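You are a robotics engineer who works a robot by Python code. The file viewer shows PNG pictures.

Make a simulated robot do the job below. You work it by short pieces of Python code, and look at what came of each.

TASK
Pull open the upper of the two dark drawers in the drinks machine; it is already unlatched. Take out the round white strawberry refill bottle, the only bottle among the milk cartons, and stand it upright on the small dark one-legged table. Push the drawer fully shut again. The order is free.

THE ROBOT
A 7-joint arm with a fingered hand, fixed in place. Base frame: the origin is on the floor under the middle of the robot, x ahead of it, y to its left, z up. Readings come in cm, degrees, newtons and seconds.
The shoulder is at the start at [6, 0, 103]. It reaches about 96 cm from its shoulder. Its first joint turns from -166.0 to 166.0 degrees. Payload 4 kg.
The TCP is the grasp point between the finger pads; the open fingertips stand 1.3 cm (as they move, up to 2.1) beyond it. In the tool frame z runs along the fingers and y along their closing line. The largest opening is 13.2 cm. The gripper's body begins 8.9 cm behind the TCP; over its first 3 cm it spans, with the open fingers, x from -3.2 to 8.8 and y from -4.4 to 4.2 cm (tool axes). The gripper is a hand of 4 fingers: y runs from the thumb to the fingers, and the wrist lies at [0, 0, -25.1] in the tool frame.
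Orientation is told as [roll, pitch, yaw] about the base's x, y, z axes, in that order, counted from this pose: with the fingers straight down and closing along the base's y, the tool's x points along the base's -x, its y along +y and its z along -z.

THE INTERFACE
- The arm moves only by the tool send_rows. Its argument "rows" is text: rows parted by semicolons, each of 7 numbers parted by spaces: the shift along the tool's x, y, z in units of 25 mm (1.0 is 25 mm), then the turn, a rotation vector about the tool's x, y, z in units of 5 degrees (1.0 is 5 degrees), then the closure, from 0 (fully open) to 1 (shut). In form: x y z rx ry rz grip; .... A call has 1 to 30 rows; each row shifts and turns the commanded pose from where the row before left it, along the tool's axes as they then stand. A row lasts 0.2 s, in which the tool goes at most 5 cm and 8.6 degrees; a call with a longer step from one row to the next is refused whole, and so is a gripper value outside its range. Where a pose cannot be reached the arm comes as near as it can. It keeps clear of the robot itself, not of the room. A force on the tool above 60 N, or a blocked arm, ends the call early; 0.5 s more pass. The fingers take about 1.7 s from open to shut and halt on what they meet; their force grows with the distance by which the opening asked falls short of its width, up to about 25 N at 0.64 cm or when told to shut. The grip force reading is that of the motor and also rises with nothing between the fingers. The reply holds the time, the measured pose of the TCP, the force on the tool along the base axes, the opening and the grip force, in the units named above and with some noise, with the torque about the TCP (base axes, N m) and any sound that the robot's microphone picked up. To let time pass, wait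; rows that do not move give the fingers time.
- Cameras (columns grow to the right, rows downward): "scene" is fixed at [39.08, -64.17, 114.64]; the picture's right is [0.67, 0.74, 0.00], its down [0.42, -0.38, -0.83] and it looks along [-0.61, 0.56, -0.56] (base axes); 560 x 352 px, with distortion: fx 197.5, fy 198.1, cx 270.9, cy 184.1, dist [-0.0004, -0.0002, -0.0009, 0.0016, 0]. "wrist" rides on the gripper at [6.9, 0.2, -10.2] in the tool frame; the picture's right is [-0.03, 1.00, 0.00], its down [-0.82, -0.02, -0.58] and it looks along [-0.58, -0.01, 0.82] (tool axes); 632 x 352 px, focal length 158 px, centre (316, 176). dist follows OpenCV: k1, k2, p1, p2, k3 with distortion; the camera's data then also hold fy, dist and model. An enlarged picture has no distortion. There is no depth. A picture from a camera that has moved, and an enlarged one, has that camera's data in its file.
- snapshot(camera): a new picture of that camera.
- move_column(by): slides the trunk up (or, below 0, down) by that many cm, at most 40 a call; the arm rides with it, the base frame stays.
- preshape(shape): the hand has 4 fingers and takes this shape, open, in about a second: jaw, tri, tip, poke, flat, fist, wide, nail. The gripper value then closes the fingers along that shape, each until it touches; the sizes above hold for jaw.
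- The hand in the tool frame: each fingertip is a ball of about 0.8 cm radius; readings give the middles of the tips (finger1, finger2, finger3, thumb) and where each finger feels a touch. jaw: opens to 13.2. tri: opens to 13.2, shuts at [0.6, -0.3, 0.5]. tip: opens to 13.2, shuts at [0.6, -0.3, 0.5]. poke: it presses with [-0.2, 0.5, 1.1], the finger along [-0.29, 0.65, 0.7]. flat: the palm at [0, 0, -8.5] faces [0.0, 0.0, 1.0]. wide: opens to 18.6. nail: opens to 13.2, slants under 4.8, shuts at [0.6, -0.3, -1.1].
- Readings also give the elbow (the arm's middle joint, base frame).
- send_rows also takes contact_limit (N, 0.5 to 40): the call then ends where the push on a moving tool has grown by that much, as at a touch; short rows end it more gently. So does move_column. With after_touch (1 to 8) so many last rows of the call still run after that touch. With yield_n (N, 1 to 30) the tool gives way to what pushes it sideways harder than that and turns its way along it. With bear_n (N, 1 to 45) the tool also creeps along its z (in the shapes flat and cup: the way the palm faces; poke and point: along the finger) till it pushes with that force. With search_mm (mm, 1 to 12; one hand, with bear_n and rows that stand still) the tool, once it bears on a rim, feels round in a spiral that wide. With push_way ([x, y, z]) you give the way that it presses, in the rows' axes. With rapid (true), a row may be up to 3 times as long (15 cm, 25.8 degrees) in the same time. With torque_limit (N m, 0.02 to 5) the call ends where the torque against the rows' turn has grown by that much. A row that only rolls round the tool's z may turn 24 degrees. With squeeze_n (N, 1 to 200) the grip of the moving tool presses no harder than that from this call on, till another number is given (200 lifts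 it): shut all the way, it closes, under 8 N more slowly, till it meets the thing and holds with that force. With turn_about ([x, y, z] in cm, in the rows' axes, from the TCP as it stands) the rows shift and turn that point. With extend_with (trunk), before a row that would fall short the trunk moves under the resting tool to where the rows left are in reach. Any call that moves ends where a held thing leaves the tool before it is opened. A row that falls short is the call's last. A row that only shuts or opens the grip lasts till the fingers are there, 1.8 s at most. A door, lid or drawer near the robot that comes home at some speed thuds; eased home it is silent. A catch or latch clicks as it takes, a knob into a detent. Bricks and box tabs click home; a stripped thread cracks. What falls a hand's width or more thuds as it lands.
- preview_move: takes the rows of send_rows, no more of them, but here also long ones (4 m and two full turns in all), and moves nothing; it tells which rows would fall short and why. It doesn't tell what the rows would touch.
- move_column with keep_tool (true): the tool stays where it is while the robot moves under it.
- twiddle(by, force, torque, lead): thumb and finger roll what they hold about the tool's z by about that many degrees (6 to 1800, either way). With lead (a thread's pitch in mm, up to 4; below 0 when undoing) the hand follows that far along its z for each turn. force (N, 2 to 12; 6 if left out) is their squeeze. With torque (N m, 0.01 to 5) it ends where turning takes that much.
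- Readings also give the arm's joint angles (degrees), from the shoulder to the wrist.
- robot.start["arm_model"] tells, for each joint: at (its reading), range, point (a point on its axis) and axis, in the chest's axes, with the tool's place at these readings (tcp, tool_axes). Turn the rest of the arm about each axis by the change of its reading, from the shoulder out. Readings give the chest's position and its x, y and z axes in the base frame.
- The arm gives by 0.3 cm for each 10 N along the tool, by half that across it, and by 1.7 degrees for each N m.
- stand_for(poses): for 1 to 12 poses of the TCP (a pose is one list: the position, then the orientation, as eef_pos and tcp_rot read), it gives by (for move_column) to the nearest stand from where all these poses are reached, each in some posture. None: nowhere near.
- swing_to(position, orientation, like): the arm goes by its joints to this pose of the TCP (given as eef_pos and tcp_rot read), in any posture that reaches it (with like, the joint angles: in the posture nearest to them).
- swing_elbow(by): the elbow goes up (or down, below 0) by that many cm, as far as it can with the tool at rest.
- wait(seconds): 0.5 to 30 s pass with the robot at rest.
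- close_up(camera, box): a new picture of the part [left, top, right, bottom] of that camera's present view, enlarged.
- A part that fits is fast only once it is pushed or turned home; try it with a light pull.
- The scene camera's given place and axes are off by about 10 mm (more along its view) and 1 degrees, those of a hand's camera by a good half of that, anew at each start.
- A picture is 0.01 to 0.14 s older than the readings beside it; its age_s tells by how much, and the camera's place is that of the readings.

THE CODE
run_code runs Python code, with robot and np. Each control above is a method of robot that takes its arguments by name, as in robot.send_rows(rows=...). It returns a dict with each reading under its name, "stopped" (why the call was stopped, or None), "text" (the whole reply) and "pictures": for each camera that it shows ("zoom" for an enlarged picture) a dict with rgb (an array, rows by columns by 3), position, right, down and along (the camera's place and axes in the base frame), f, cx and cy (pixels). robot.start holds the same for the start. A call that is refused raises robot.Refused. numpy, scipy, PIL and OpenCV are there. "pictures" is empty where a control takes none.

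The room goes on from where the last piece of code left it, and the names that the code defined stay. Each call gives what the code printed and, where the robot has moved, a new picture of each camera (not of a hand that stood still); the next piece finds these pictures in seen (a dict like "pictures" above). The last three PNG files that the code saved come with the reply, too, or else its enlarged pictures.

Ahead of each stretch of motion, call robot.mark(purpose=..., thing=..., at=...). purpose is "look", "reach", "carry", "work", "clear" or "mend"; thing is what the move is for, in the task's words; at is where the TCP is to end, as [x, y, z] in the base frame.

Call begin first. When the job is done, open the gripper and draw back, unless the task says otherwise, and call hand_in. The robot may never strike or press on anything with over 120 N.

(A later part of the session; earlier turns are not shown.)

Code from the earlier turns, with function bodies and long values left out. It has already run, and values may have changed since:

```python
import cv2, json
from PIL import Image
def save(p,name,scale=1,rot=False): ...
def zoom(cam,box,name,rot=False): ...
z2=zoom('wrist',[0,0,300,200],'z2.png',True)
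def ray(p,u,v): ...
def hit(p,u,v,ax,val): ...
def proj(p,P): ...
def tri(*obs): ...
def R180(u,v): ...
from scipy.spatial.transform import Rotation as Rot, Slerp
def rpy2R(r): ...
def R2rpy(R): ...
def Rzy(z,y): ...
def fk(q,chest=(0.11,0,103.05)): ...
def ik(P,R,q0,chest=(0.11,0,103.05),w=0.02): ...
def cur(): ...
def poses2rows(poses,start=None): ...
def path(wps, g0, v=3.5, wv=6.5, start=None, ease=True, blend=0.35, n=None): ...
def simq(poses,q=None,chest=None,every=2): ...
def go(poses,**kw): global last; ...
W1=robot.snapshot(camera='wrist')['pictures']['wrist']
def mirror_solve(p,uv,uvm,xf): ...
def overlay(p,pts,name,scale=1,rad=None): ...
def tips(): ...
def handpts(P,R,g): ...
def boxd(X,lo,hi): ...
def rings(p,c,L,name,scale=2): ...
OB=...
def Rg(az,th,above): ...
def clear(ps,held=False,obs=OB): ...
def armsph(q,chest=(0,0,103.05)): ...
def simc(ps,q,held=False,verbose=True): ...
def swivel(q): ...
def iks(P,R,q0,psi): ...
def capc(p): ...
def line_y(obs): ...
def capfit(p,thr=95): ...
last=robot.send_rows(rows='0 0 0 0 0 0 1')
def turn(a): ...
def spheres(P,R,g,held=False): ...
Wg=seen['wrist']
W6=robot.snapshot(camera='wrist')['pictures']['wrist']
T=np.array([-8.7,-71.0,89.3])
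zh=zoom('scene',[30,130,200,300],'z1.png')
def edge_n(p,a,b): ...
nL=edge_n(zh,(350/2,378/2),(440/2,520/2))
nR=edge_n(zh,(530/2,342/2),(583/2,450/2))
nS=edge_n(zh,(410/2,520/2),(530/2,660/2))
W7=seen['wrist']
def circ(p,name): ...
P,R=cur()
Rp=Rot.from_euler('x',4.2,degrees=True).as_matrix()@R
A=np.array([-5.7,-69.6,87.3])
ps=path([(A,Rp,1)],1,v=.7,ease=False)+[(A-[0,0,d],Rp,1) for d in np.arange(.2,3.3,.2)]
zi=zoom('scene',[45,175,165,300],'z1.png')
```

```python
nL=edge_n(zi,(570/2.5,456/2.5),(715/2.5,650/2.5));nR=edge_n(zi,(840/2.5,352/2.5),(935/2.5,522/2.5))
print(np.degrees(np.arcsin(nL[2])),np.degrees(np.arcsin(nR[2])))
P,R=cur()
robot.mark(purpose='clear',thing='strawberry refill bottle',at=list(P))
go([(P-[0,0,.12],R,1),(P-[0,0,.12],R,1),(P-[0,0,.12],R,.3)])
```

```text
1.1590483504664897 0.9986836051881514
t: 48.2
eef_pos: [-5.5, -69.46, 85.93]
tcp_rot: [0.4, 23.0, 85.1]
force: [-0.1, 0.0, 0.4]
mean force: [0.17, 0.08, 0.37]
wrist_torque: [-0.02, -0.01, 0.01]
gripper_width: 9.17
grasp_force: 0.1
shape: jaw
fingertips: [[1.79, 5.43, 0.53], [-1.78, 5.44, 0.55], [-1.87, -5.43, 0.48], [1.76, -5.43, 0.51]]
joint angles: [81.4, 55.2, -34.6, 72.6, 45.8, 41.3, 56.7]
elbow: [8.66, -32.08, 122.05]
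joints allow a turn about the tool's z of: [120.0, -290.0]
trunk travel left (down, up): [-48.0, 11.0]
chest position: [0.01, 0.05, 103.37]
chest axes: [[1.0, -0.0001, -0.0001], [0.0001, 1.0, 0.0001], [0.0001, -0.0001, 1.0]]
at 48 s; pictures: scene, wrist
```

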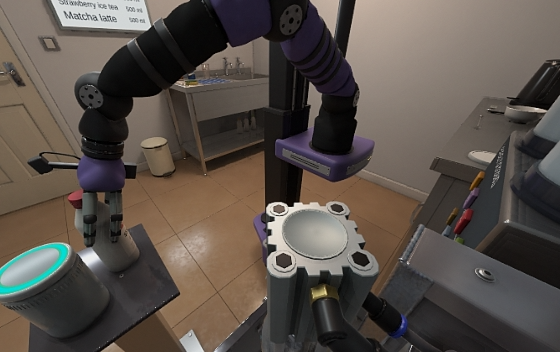

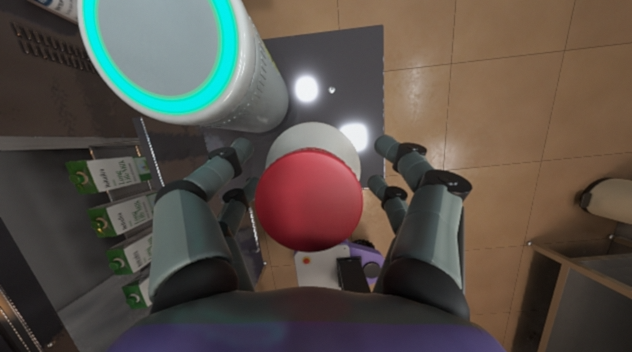

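```python
P,R=cur();q0=np.array(last['joint angles'])
t=np.radians(28);Rs=Rzy([np.cos(t),0,-np.sin(t)],[0,0,-1])
sl=Slerp([0,1],Rot.from_matrix([R,Rs]))
F=np.array([19.5,-44,54.5])
wp=[(P+[0.3,9,6],R,.3),([-1,-50,88],sl(.25).as_matrix(),.35),([12,-44,62],sl(.9).as_matrix(),.95),(F,Rs,1)]
ps=path(wp,.3,v=3.8,wv=6.5,blend=.45);print(len(ps))
OB2=dict(OB);OB['handle']=([20,-52,44.5],[24.3,-33,46.2])
q=simc(ps,q0);simq(ps,q0,every=3)
# room between the hand and the standing bottle
def bd(X,r):
    rad=np.linalg.norm(X[:,:2]-[-5.5,-69.7],axis=1)
    return min((np.hypot(np.maximum(rad-3.25,0),np.maximum(X[:,2]-88.5,0))-r).min(),(np.hypot(np.maximum(rad-1.9,0),np.maximum(X[:,2]-93,0))-r).min())
print([round(bd(*spheres(*p)),1) for p in [(P,R,.3)]+ps[:8]])
OBs=dict(OB)
for k in ('front','side','carton','handle'): OB.pop(k)
ps2=path([([57,-44,54.5],Rs,1)],1,start=(F,Rs));simc(ps2,q);simq(ps2,q,every=4)
print(robot.preview_move(rows=poses2rows(ps))['text'])
```

```text
19
   q [102.  91.   1.  81.  74.  63.   8.] elb [ -1. -36.  99.] arm {'err': 0} hand {'front': 3.1, 'speaker': 3.1}
0 [ -5.46 -68.39  86.65] [ 81.  53. -35.  76.  46.  41.  56.] e0.01 elb [  9. -31. 123.] wr [ -4. -59. 110.]
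3 [ -4.72 -60.04  90.89] [ 76.  38. -36.  96.  44.  35.  50.] e0.02 elb [ 10. -25. 131.] wr [ -4. -50. 114.]
6 [ -1.06 -51.16  87.53] [ 86.  32. -26. 111.  56.  39.  33.] e0.02 elb [  6. -22. 133.] wr [ -7. -43. 111.]
9 [  3.65 -47.86  78.71] [ 96.  43. -16. 113.  69.  46.  16.] e0.02 elb [  2. -28. 128.] wr [ -8. -42. 100.]
12 [  8.49 -45.62  69.02] [103.  61.  -8. 106.  74.  55.   7.] e0.01 elb [ -2. -33. 118.] wr [ -9. -43.  87.]
15 [ 14.2  -44.03  59.87] [105.  81.  -2.  91.  73.  62.   6.] e0.01 elb [ -4. -36. 106.] wr [ -7. -43.  73.]
18 [ 19.5 -44.   54.5] [102.  92.   1.  81.  74.  63.   9.] e0.01 elb [ -2. -36.  99.] wr [ -3. -44.  66.]
[np.float64(0.6), np.float64(1.2), np.float64(1.3), np.float64(3.1), np.float64(5.9), np.float64(7.9), np.float64(10.4), np.float64(12.7), np.float64(12.9)]
   q [69. 98. 20. 61. 91. 39. 21.] elb [ 20. -33.  94.] arm {'keys': 7.8, 'err': 0} hand {}
0 [ 20.68 -44.    54.5 ] [101.  92.   2.  81.  75.  62.   8.] e0.00 elb [ -1. -36.  99.] wr [ -2. -44.  66.]
4 [ 33.18 -44.    54.5 ] [91. 92. 10. 82. 83. 53.  8.] e0.00 elb [  6. -37.  98.] wr [ 11. -44.  66.]
8 [ 46.7 -44.   54.5] [80. 95. 17. 74. 90. 44. 12.] e0.01 elb [ 14. -36.  97.] wr [ 24. -44.  66.]
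12 [ 57.  -44.   54.5] [68. 99. 20. 60. 91. 39. 22.] e0.01 elb [ 20. -33.  94.] wr [ 35. -44.  66.]
every row is in reach
fingertips at the last pose, as now bent (base frame): [[17.4, -45.8, 49.7], [17.5, -42.2, 49.7], [22.5, -42.2, 59.3], [22.5, -45.8, 59.3]]
at 48 s; pictures: scene, wrist
```

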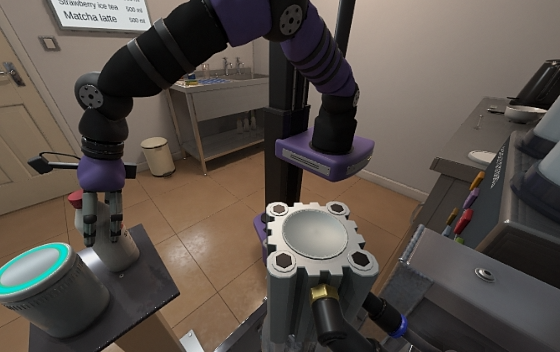

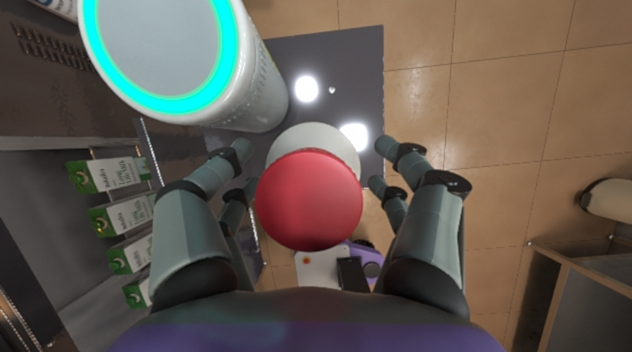

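```python
robot.mark(purpose='reach',thing='upper dark drawer',at=list(F))
go(ps)
zi=zoom('scene',[45,175,165,300],'z1.png');save(zi,'z1.png',2)
```

```text
t: 52.4
eef_pos: [19.45, -43.96, 54.76]
tcp_rot: [-62.1, 0.1, 90.2]
force: [0.1, -1.1, 0.8]
wrist_torque: [-0.02, 0.01, -0.02]
gripper_width: 0.0
grasp_force: 16.3
shape: jaw
fingertips: [[1.74, 0.64, 0.53], [-1.82, 0.68, 0.52], [-1.77, -0.63, 0.49], [1.81, -0.5, 0.69]]
joint angles: [102.4, 91.4, 1.3, 81.3, 73.5, 62.5, 8.3]
elbow: [-1.71, -36.4, 98.7]
joints allow a turn about the tool's z of: [160.0, -230.0]
trunk travel left (down, up): [-48.0, 11.0]
chest position: [0.0, 0.06, 103.38]
chest axes: [[1.0, -0.0001, 0.0], [0.0001, 1.0, 0.0], [0.0, 0.0, 1.0]]
at 52 s; pictures: scene, wrist, z1.png
```

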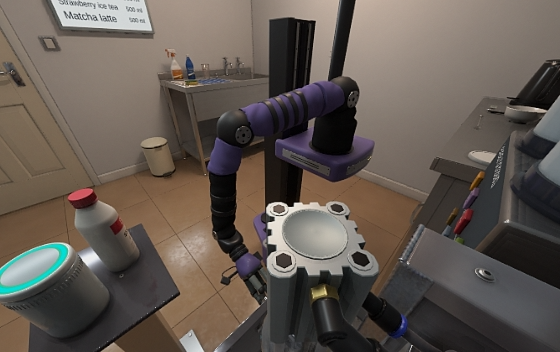

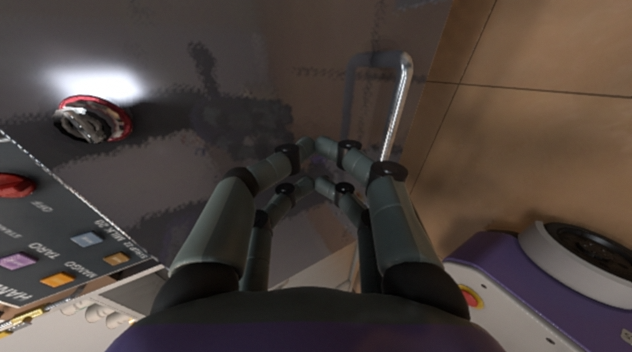

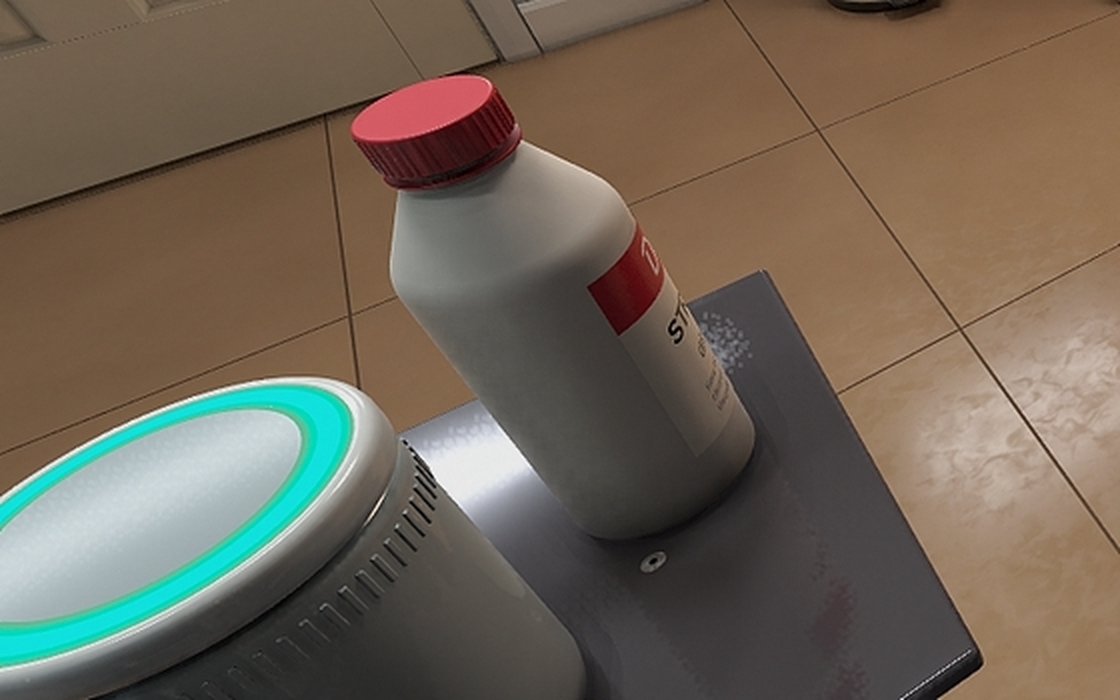

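```python
P,R=cur()
st=[.6,.7,.7,.7,.7,.8,1.0,1.3]+[1.7]*14+[1.4,1.0,.7,.4]
xs=np.cumsum(st);print(len(xs),P[0]+xs[-1])
robot.mark(purpose='work',thing='upper dark drawer',at=list(P+[xs[-1],0,0]))
go([(P+[x,0,0],R,1) for x in xs])
```

```text
26 53.249999999999986
t: 58.0
eef_pos: [53.04, -44.11, 54.51]
tcp_rot: [-61.7, 0.0, 89.9]
force: [-4.6, -0.3, -0.2]
wrist_torque: [0.05, -0.03, -0.04]
gripper_width: 0.0
grasp_force: 24.8
shape: jaw
fingertips: [[1.73, 0.68, 0.49], [-1.8, 0.44, 0.39], [-1.81, -0.44, 0.48], [1.8, -0.29, 0.44]]
joint angles: [73.5, 97.1, 20.4, 66.6, 90.1, 39.6, 16.8]
elbow: [17.58, -34.35, 95.34]
joints allow a turn about the tool's z of: [150.0, -190.0]
trunk travel left (down, up): [-48.0, 11.0]
chest position: [0.0, 0.05, 103.37]
chest axes: [[1.0, -0.0001, 0.0001], [0.0001, 1.0, 0.0001], [-0.0001, -0.0001, 1.0]]
at 58 s; pictures: scene, wrist
```

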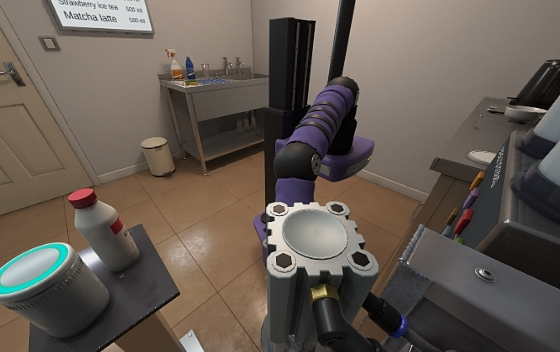

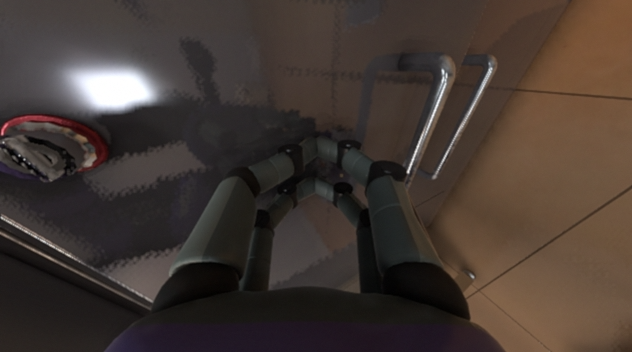

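```python
P,R=cur()
xs=np.cumsum([.45]*5+[.3]*11)
robot.mark(purpose='work',thing='upper dark drawer',at=[56.7,-44.1,54.5])
go([(P+[x,0,0],R,1) for x in xs],contact_limit=12)
W8=robot.snapshot(camera='wrist')['pictures']['wrist'];save(W8,'w.png',2.5)
```

```text
t: 61.0
eef_pos: [56.79, -44.08, 54.68]
tcp_rot: [-61.9, 0.1, 90.0]
force: [-3.0, -0.8, -0.2]
wrist_torque: [-0.01, 0.0, -0.04]
gripper_width: 0.0
grasp_force: 25.4
shape: jaw
fingertips: [[1.73, 0.68, 0.49], [-1.8, 0.44, 0.39], [-1.81, -0.44, 0.48], [1.8, -0.29, 0.44]]
joint angles: [69.5, 98.6, 21.3, 61.1, 89.7, 38.1, 20.9]
elbow: [19.74, -33.12, 94.52]
joints allow a turn about the tool's z of: [150.0, -190.0]
trunk travel left (down, up): [-48.0, 11.0]
chest position: [0.01, 0.05, 103.37]
chest axes: [[1.0, -0.0001, 0.0], [0.0001, 1.0, 0.0001], [0.0, -0.0001, 1.0]]
heard: click
stopped in row 12: the force on the tool changed by as much as was asked; the commanded pose now lies on the row's line, as far along as the tool got
at 61 s; pictures: scene, wrist, w.png
```

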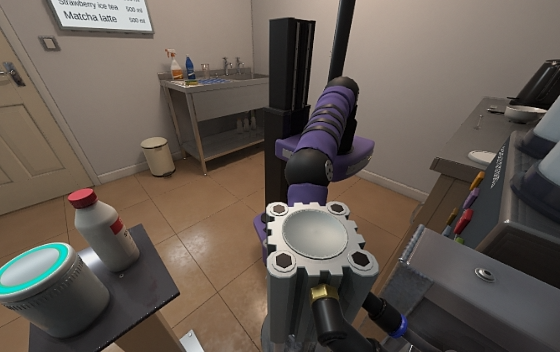

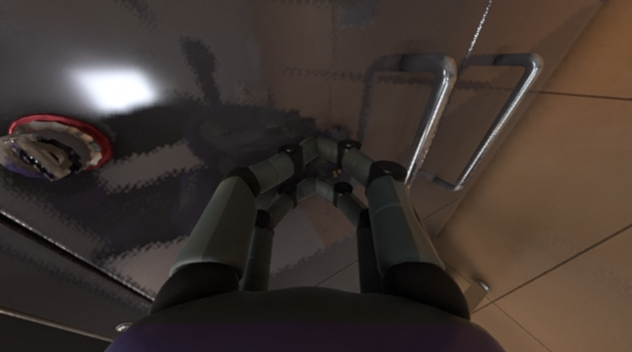

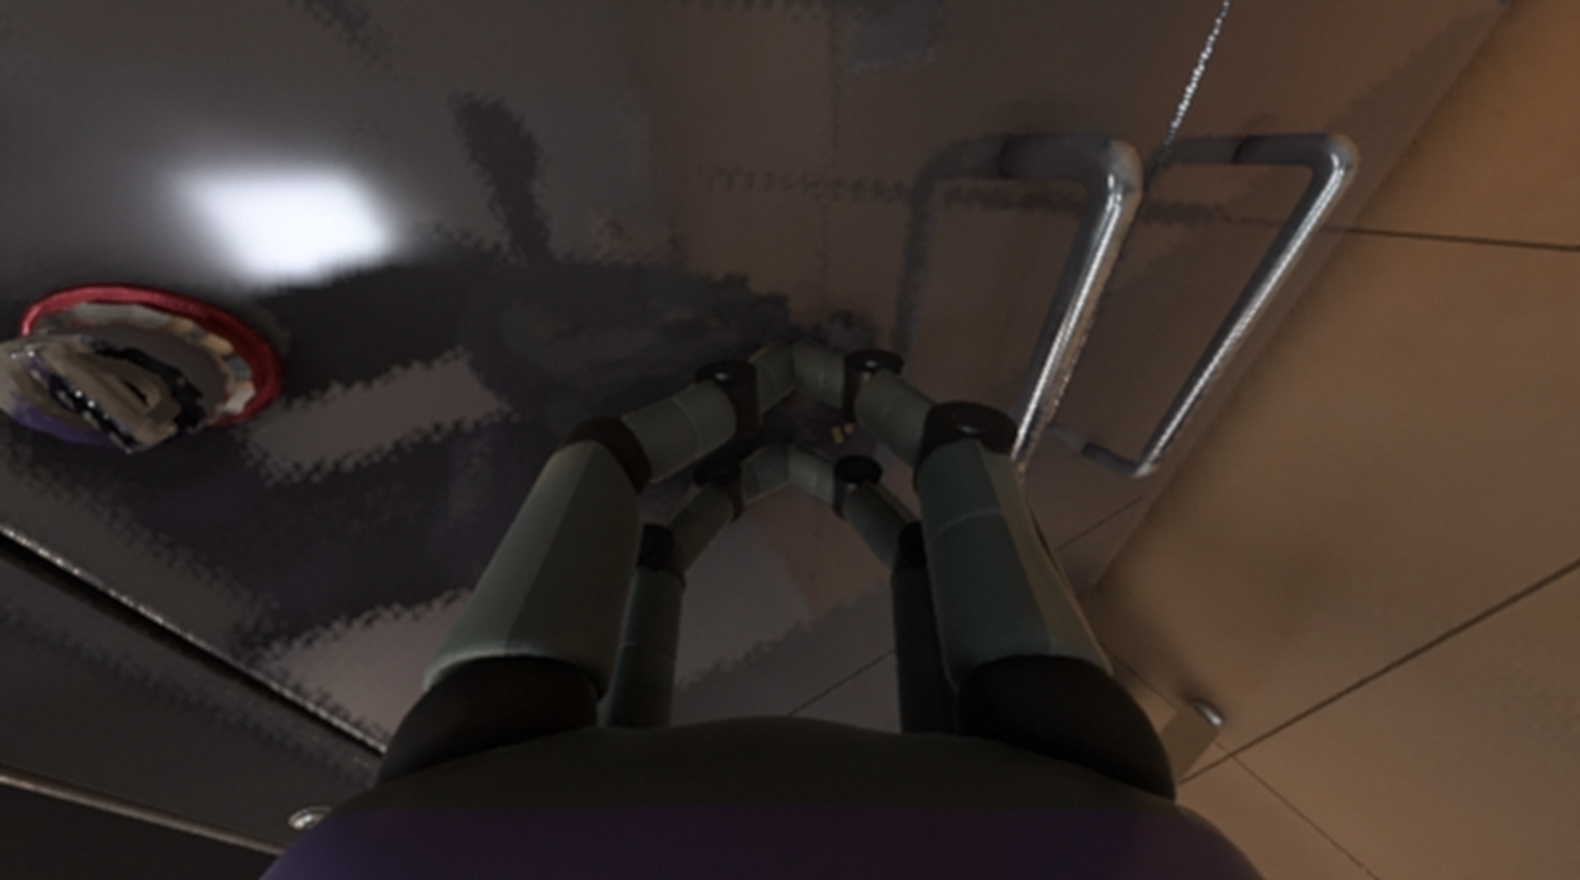

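```python
P,R=cur();E=np.array([38.5,-43,57.5])
robot.mark(purpose='clear',thing='upper dark drawer',at=list(E))
ps=path([(P+[-4,0,.5],R,1),(E,R,0)],1,v=2.4)
go(ps+[(E,R,0)])
W9=robot.snapshot(camera='wrist')['pictures']['wrist']
def rect(p,xf=58.2):
    ys=np.linspace(-15,-65,700);zs_=np.linspace(76,22,756)
    Y,Z=np.meshgrid(ys,zs_);D=np.stack([np.full_like(Y,xf),Y,Z],-1)-p['position'];d=D@p['along']
    u=p['cx']+p['f']*(D@p['right'])/d;v=p['cy']+p['f']*(D@p['down'])/d
    return (255*(cv2.remap(p['rgb'],u.astype('f4'),v.astype('f4'),cv2.INTER_CUBIC)/255)**.65).astype('uint8')
Image.fromarray(np.hstack([rect(W1),rect(W9)])).save('z1.png')
zi=zoom('scene',[0,170,200,352],'z2.png');save(zi,'z2.png',1.5)
```

```text
t: 63.6
eef_pos: [38.38, -43.08, 57.43]
tcp_rot: [-61.9, 0.1, 90.0]
force: [0.3, 0.3, -1.0]
wrist_torque: [0.01, 0.01, 0.0]
gripper_width: 8.89
grasp_force: 0.1
shape: jaw
fingertips: [[1.79, 5.39, 0.64], [-1.79, 5.29, 0.56], [-1.83, -5.28, 0.61], [1.82, -5.39, 0.53]]
joint angles: [89.3, 88.3, 15.3, 87.6, 87.5, 46.6, 5.3]
elbow: [7.42, -37.09, 100.97]
joints allow a turn about the tool's z of: [160.0, -180.0]
trunk travel left (down, up): [-48.0, 11.0]
chest position: [0.01, 0.05, 103.37]
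chest axes: [[1.0, -0.0001, -0.0001], [0.0001, 1.0, 0.0001], [0.0001, -0.0001, 1.0]]
at 64 s; pictures: scene, wrist, z1.png, z2.png
```

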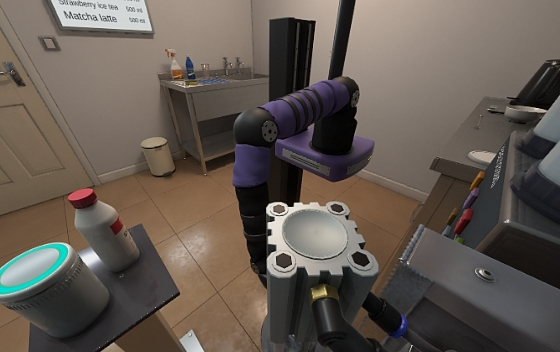

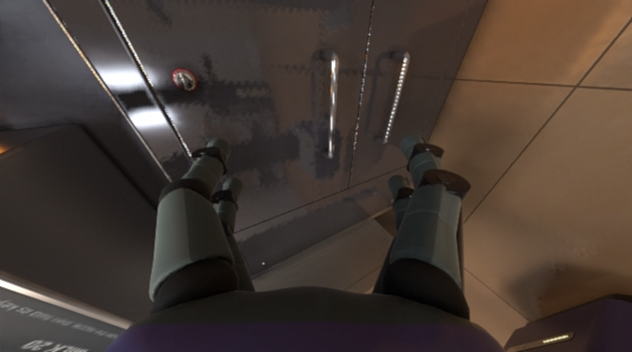

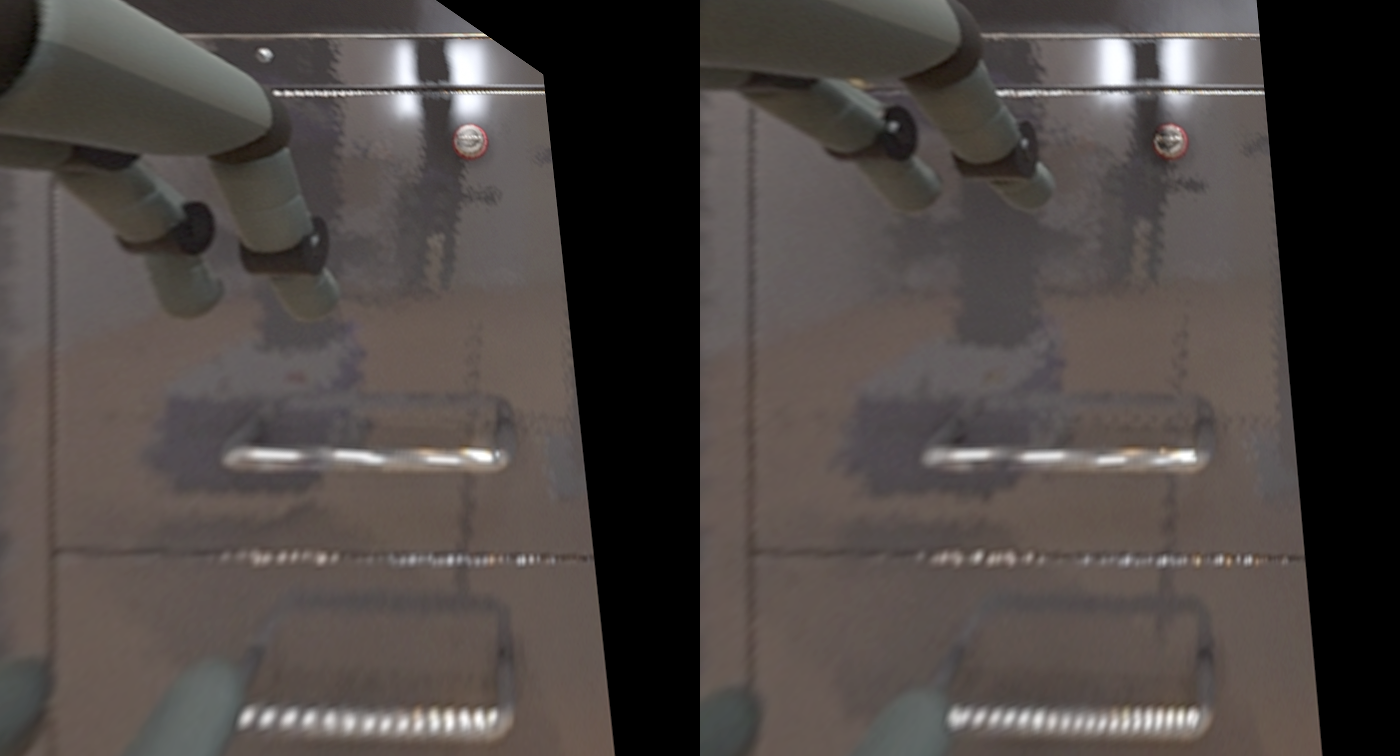

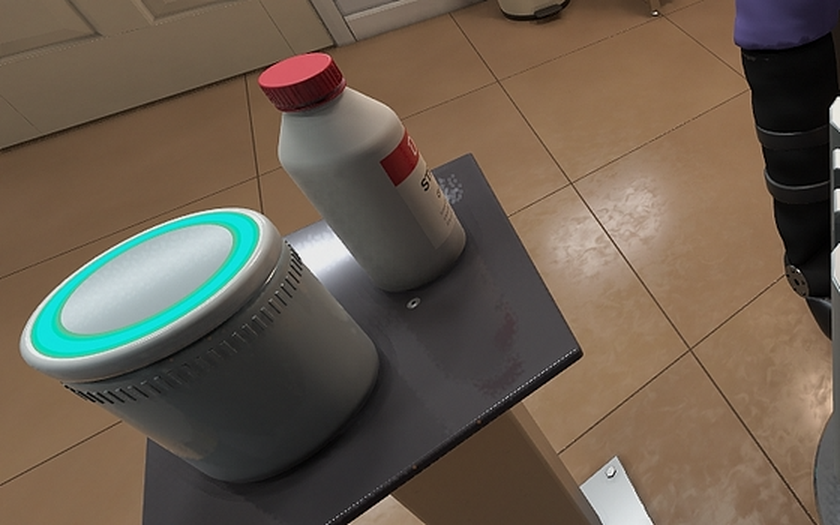

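Request:
hand_in()

```text
Handed in.
```

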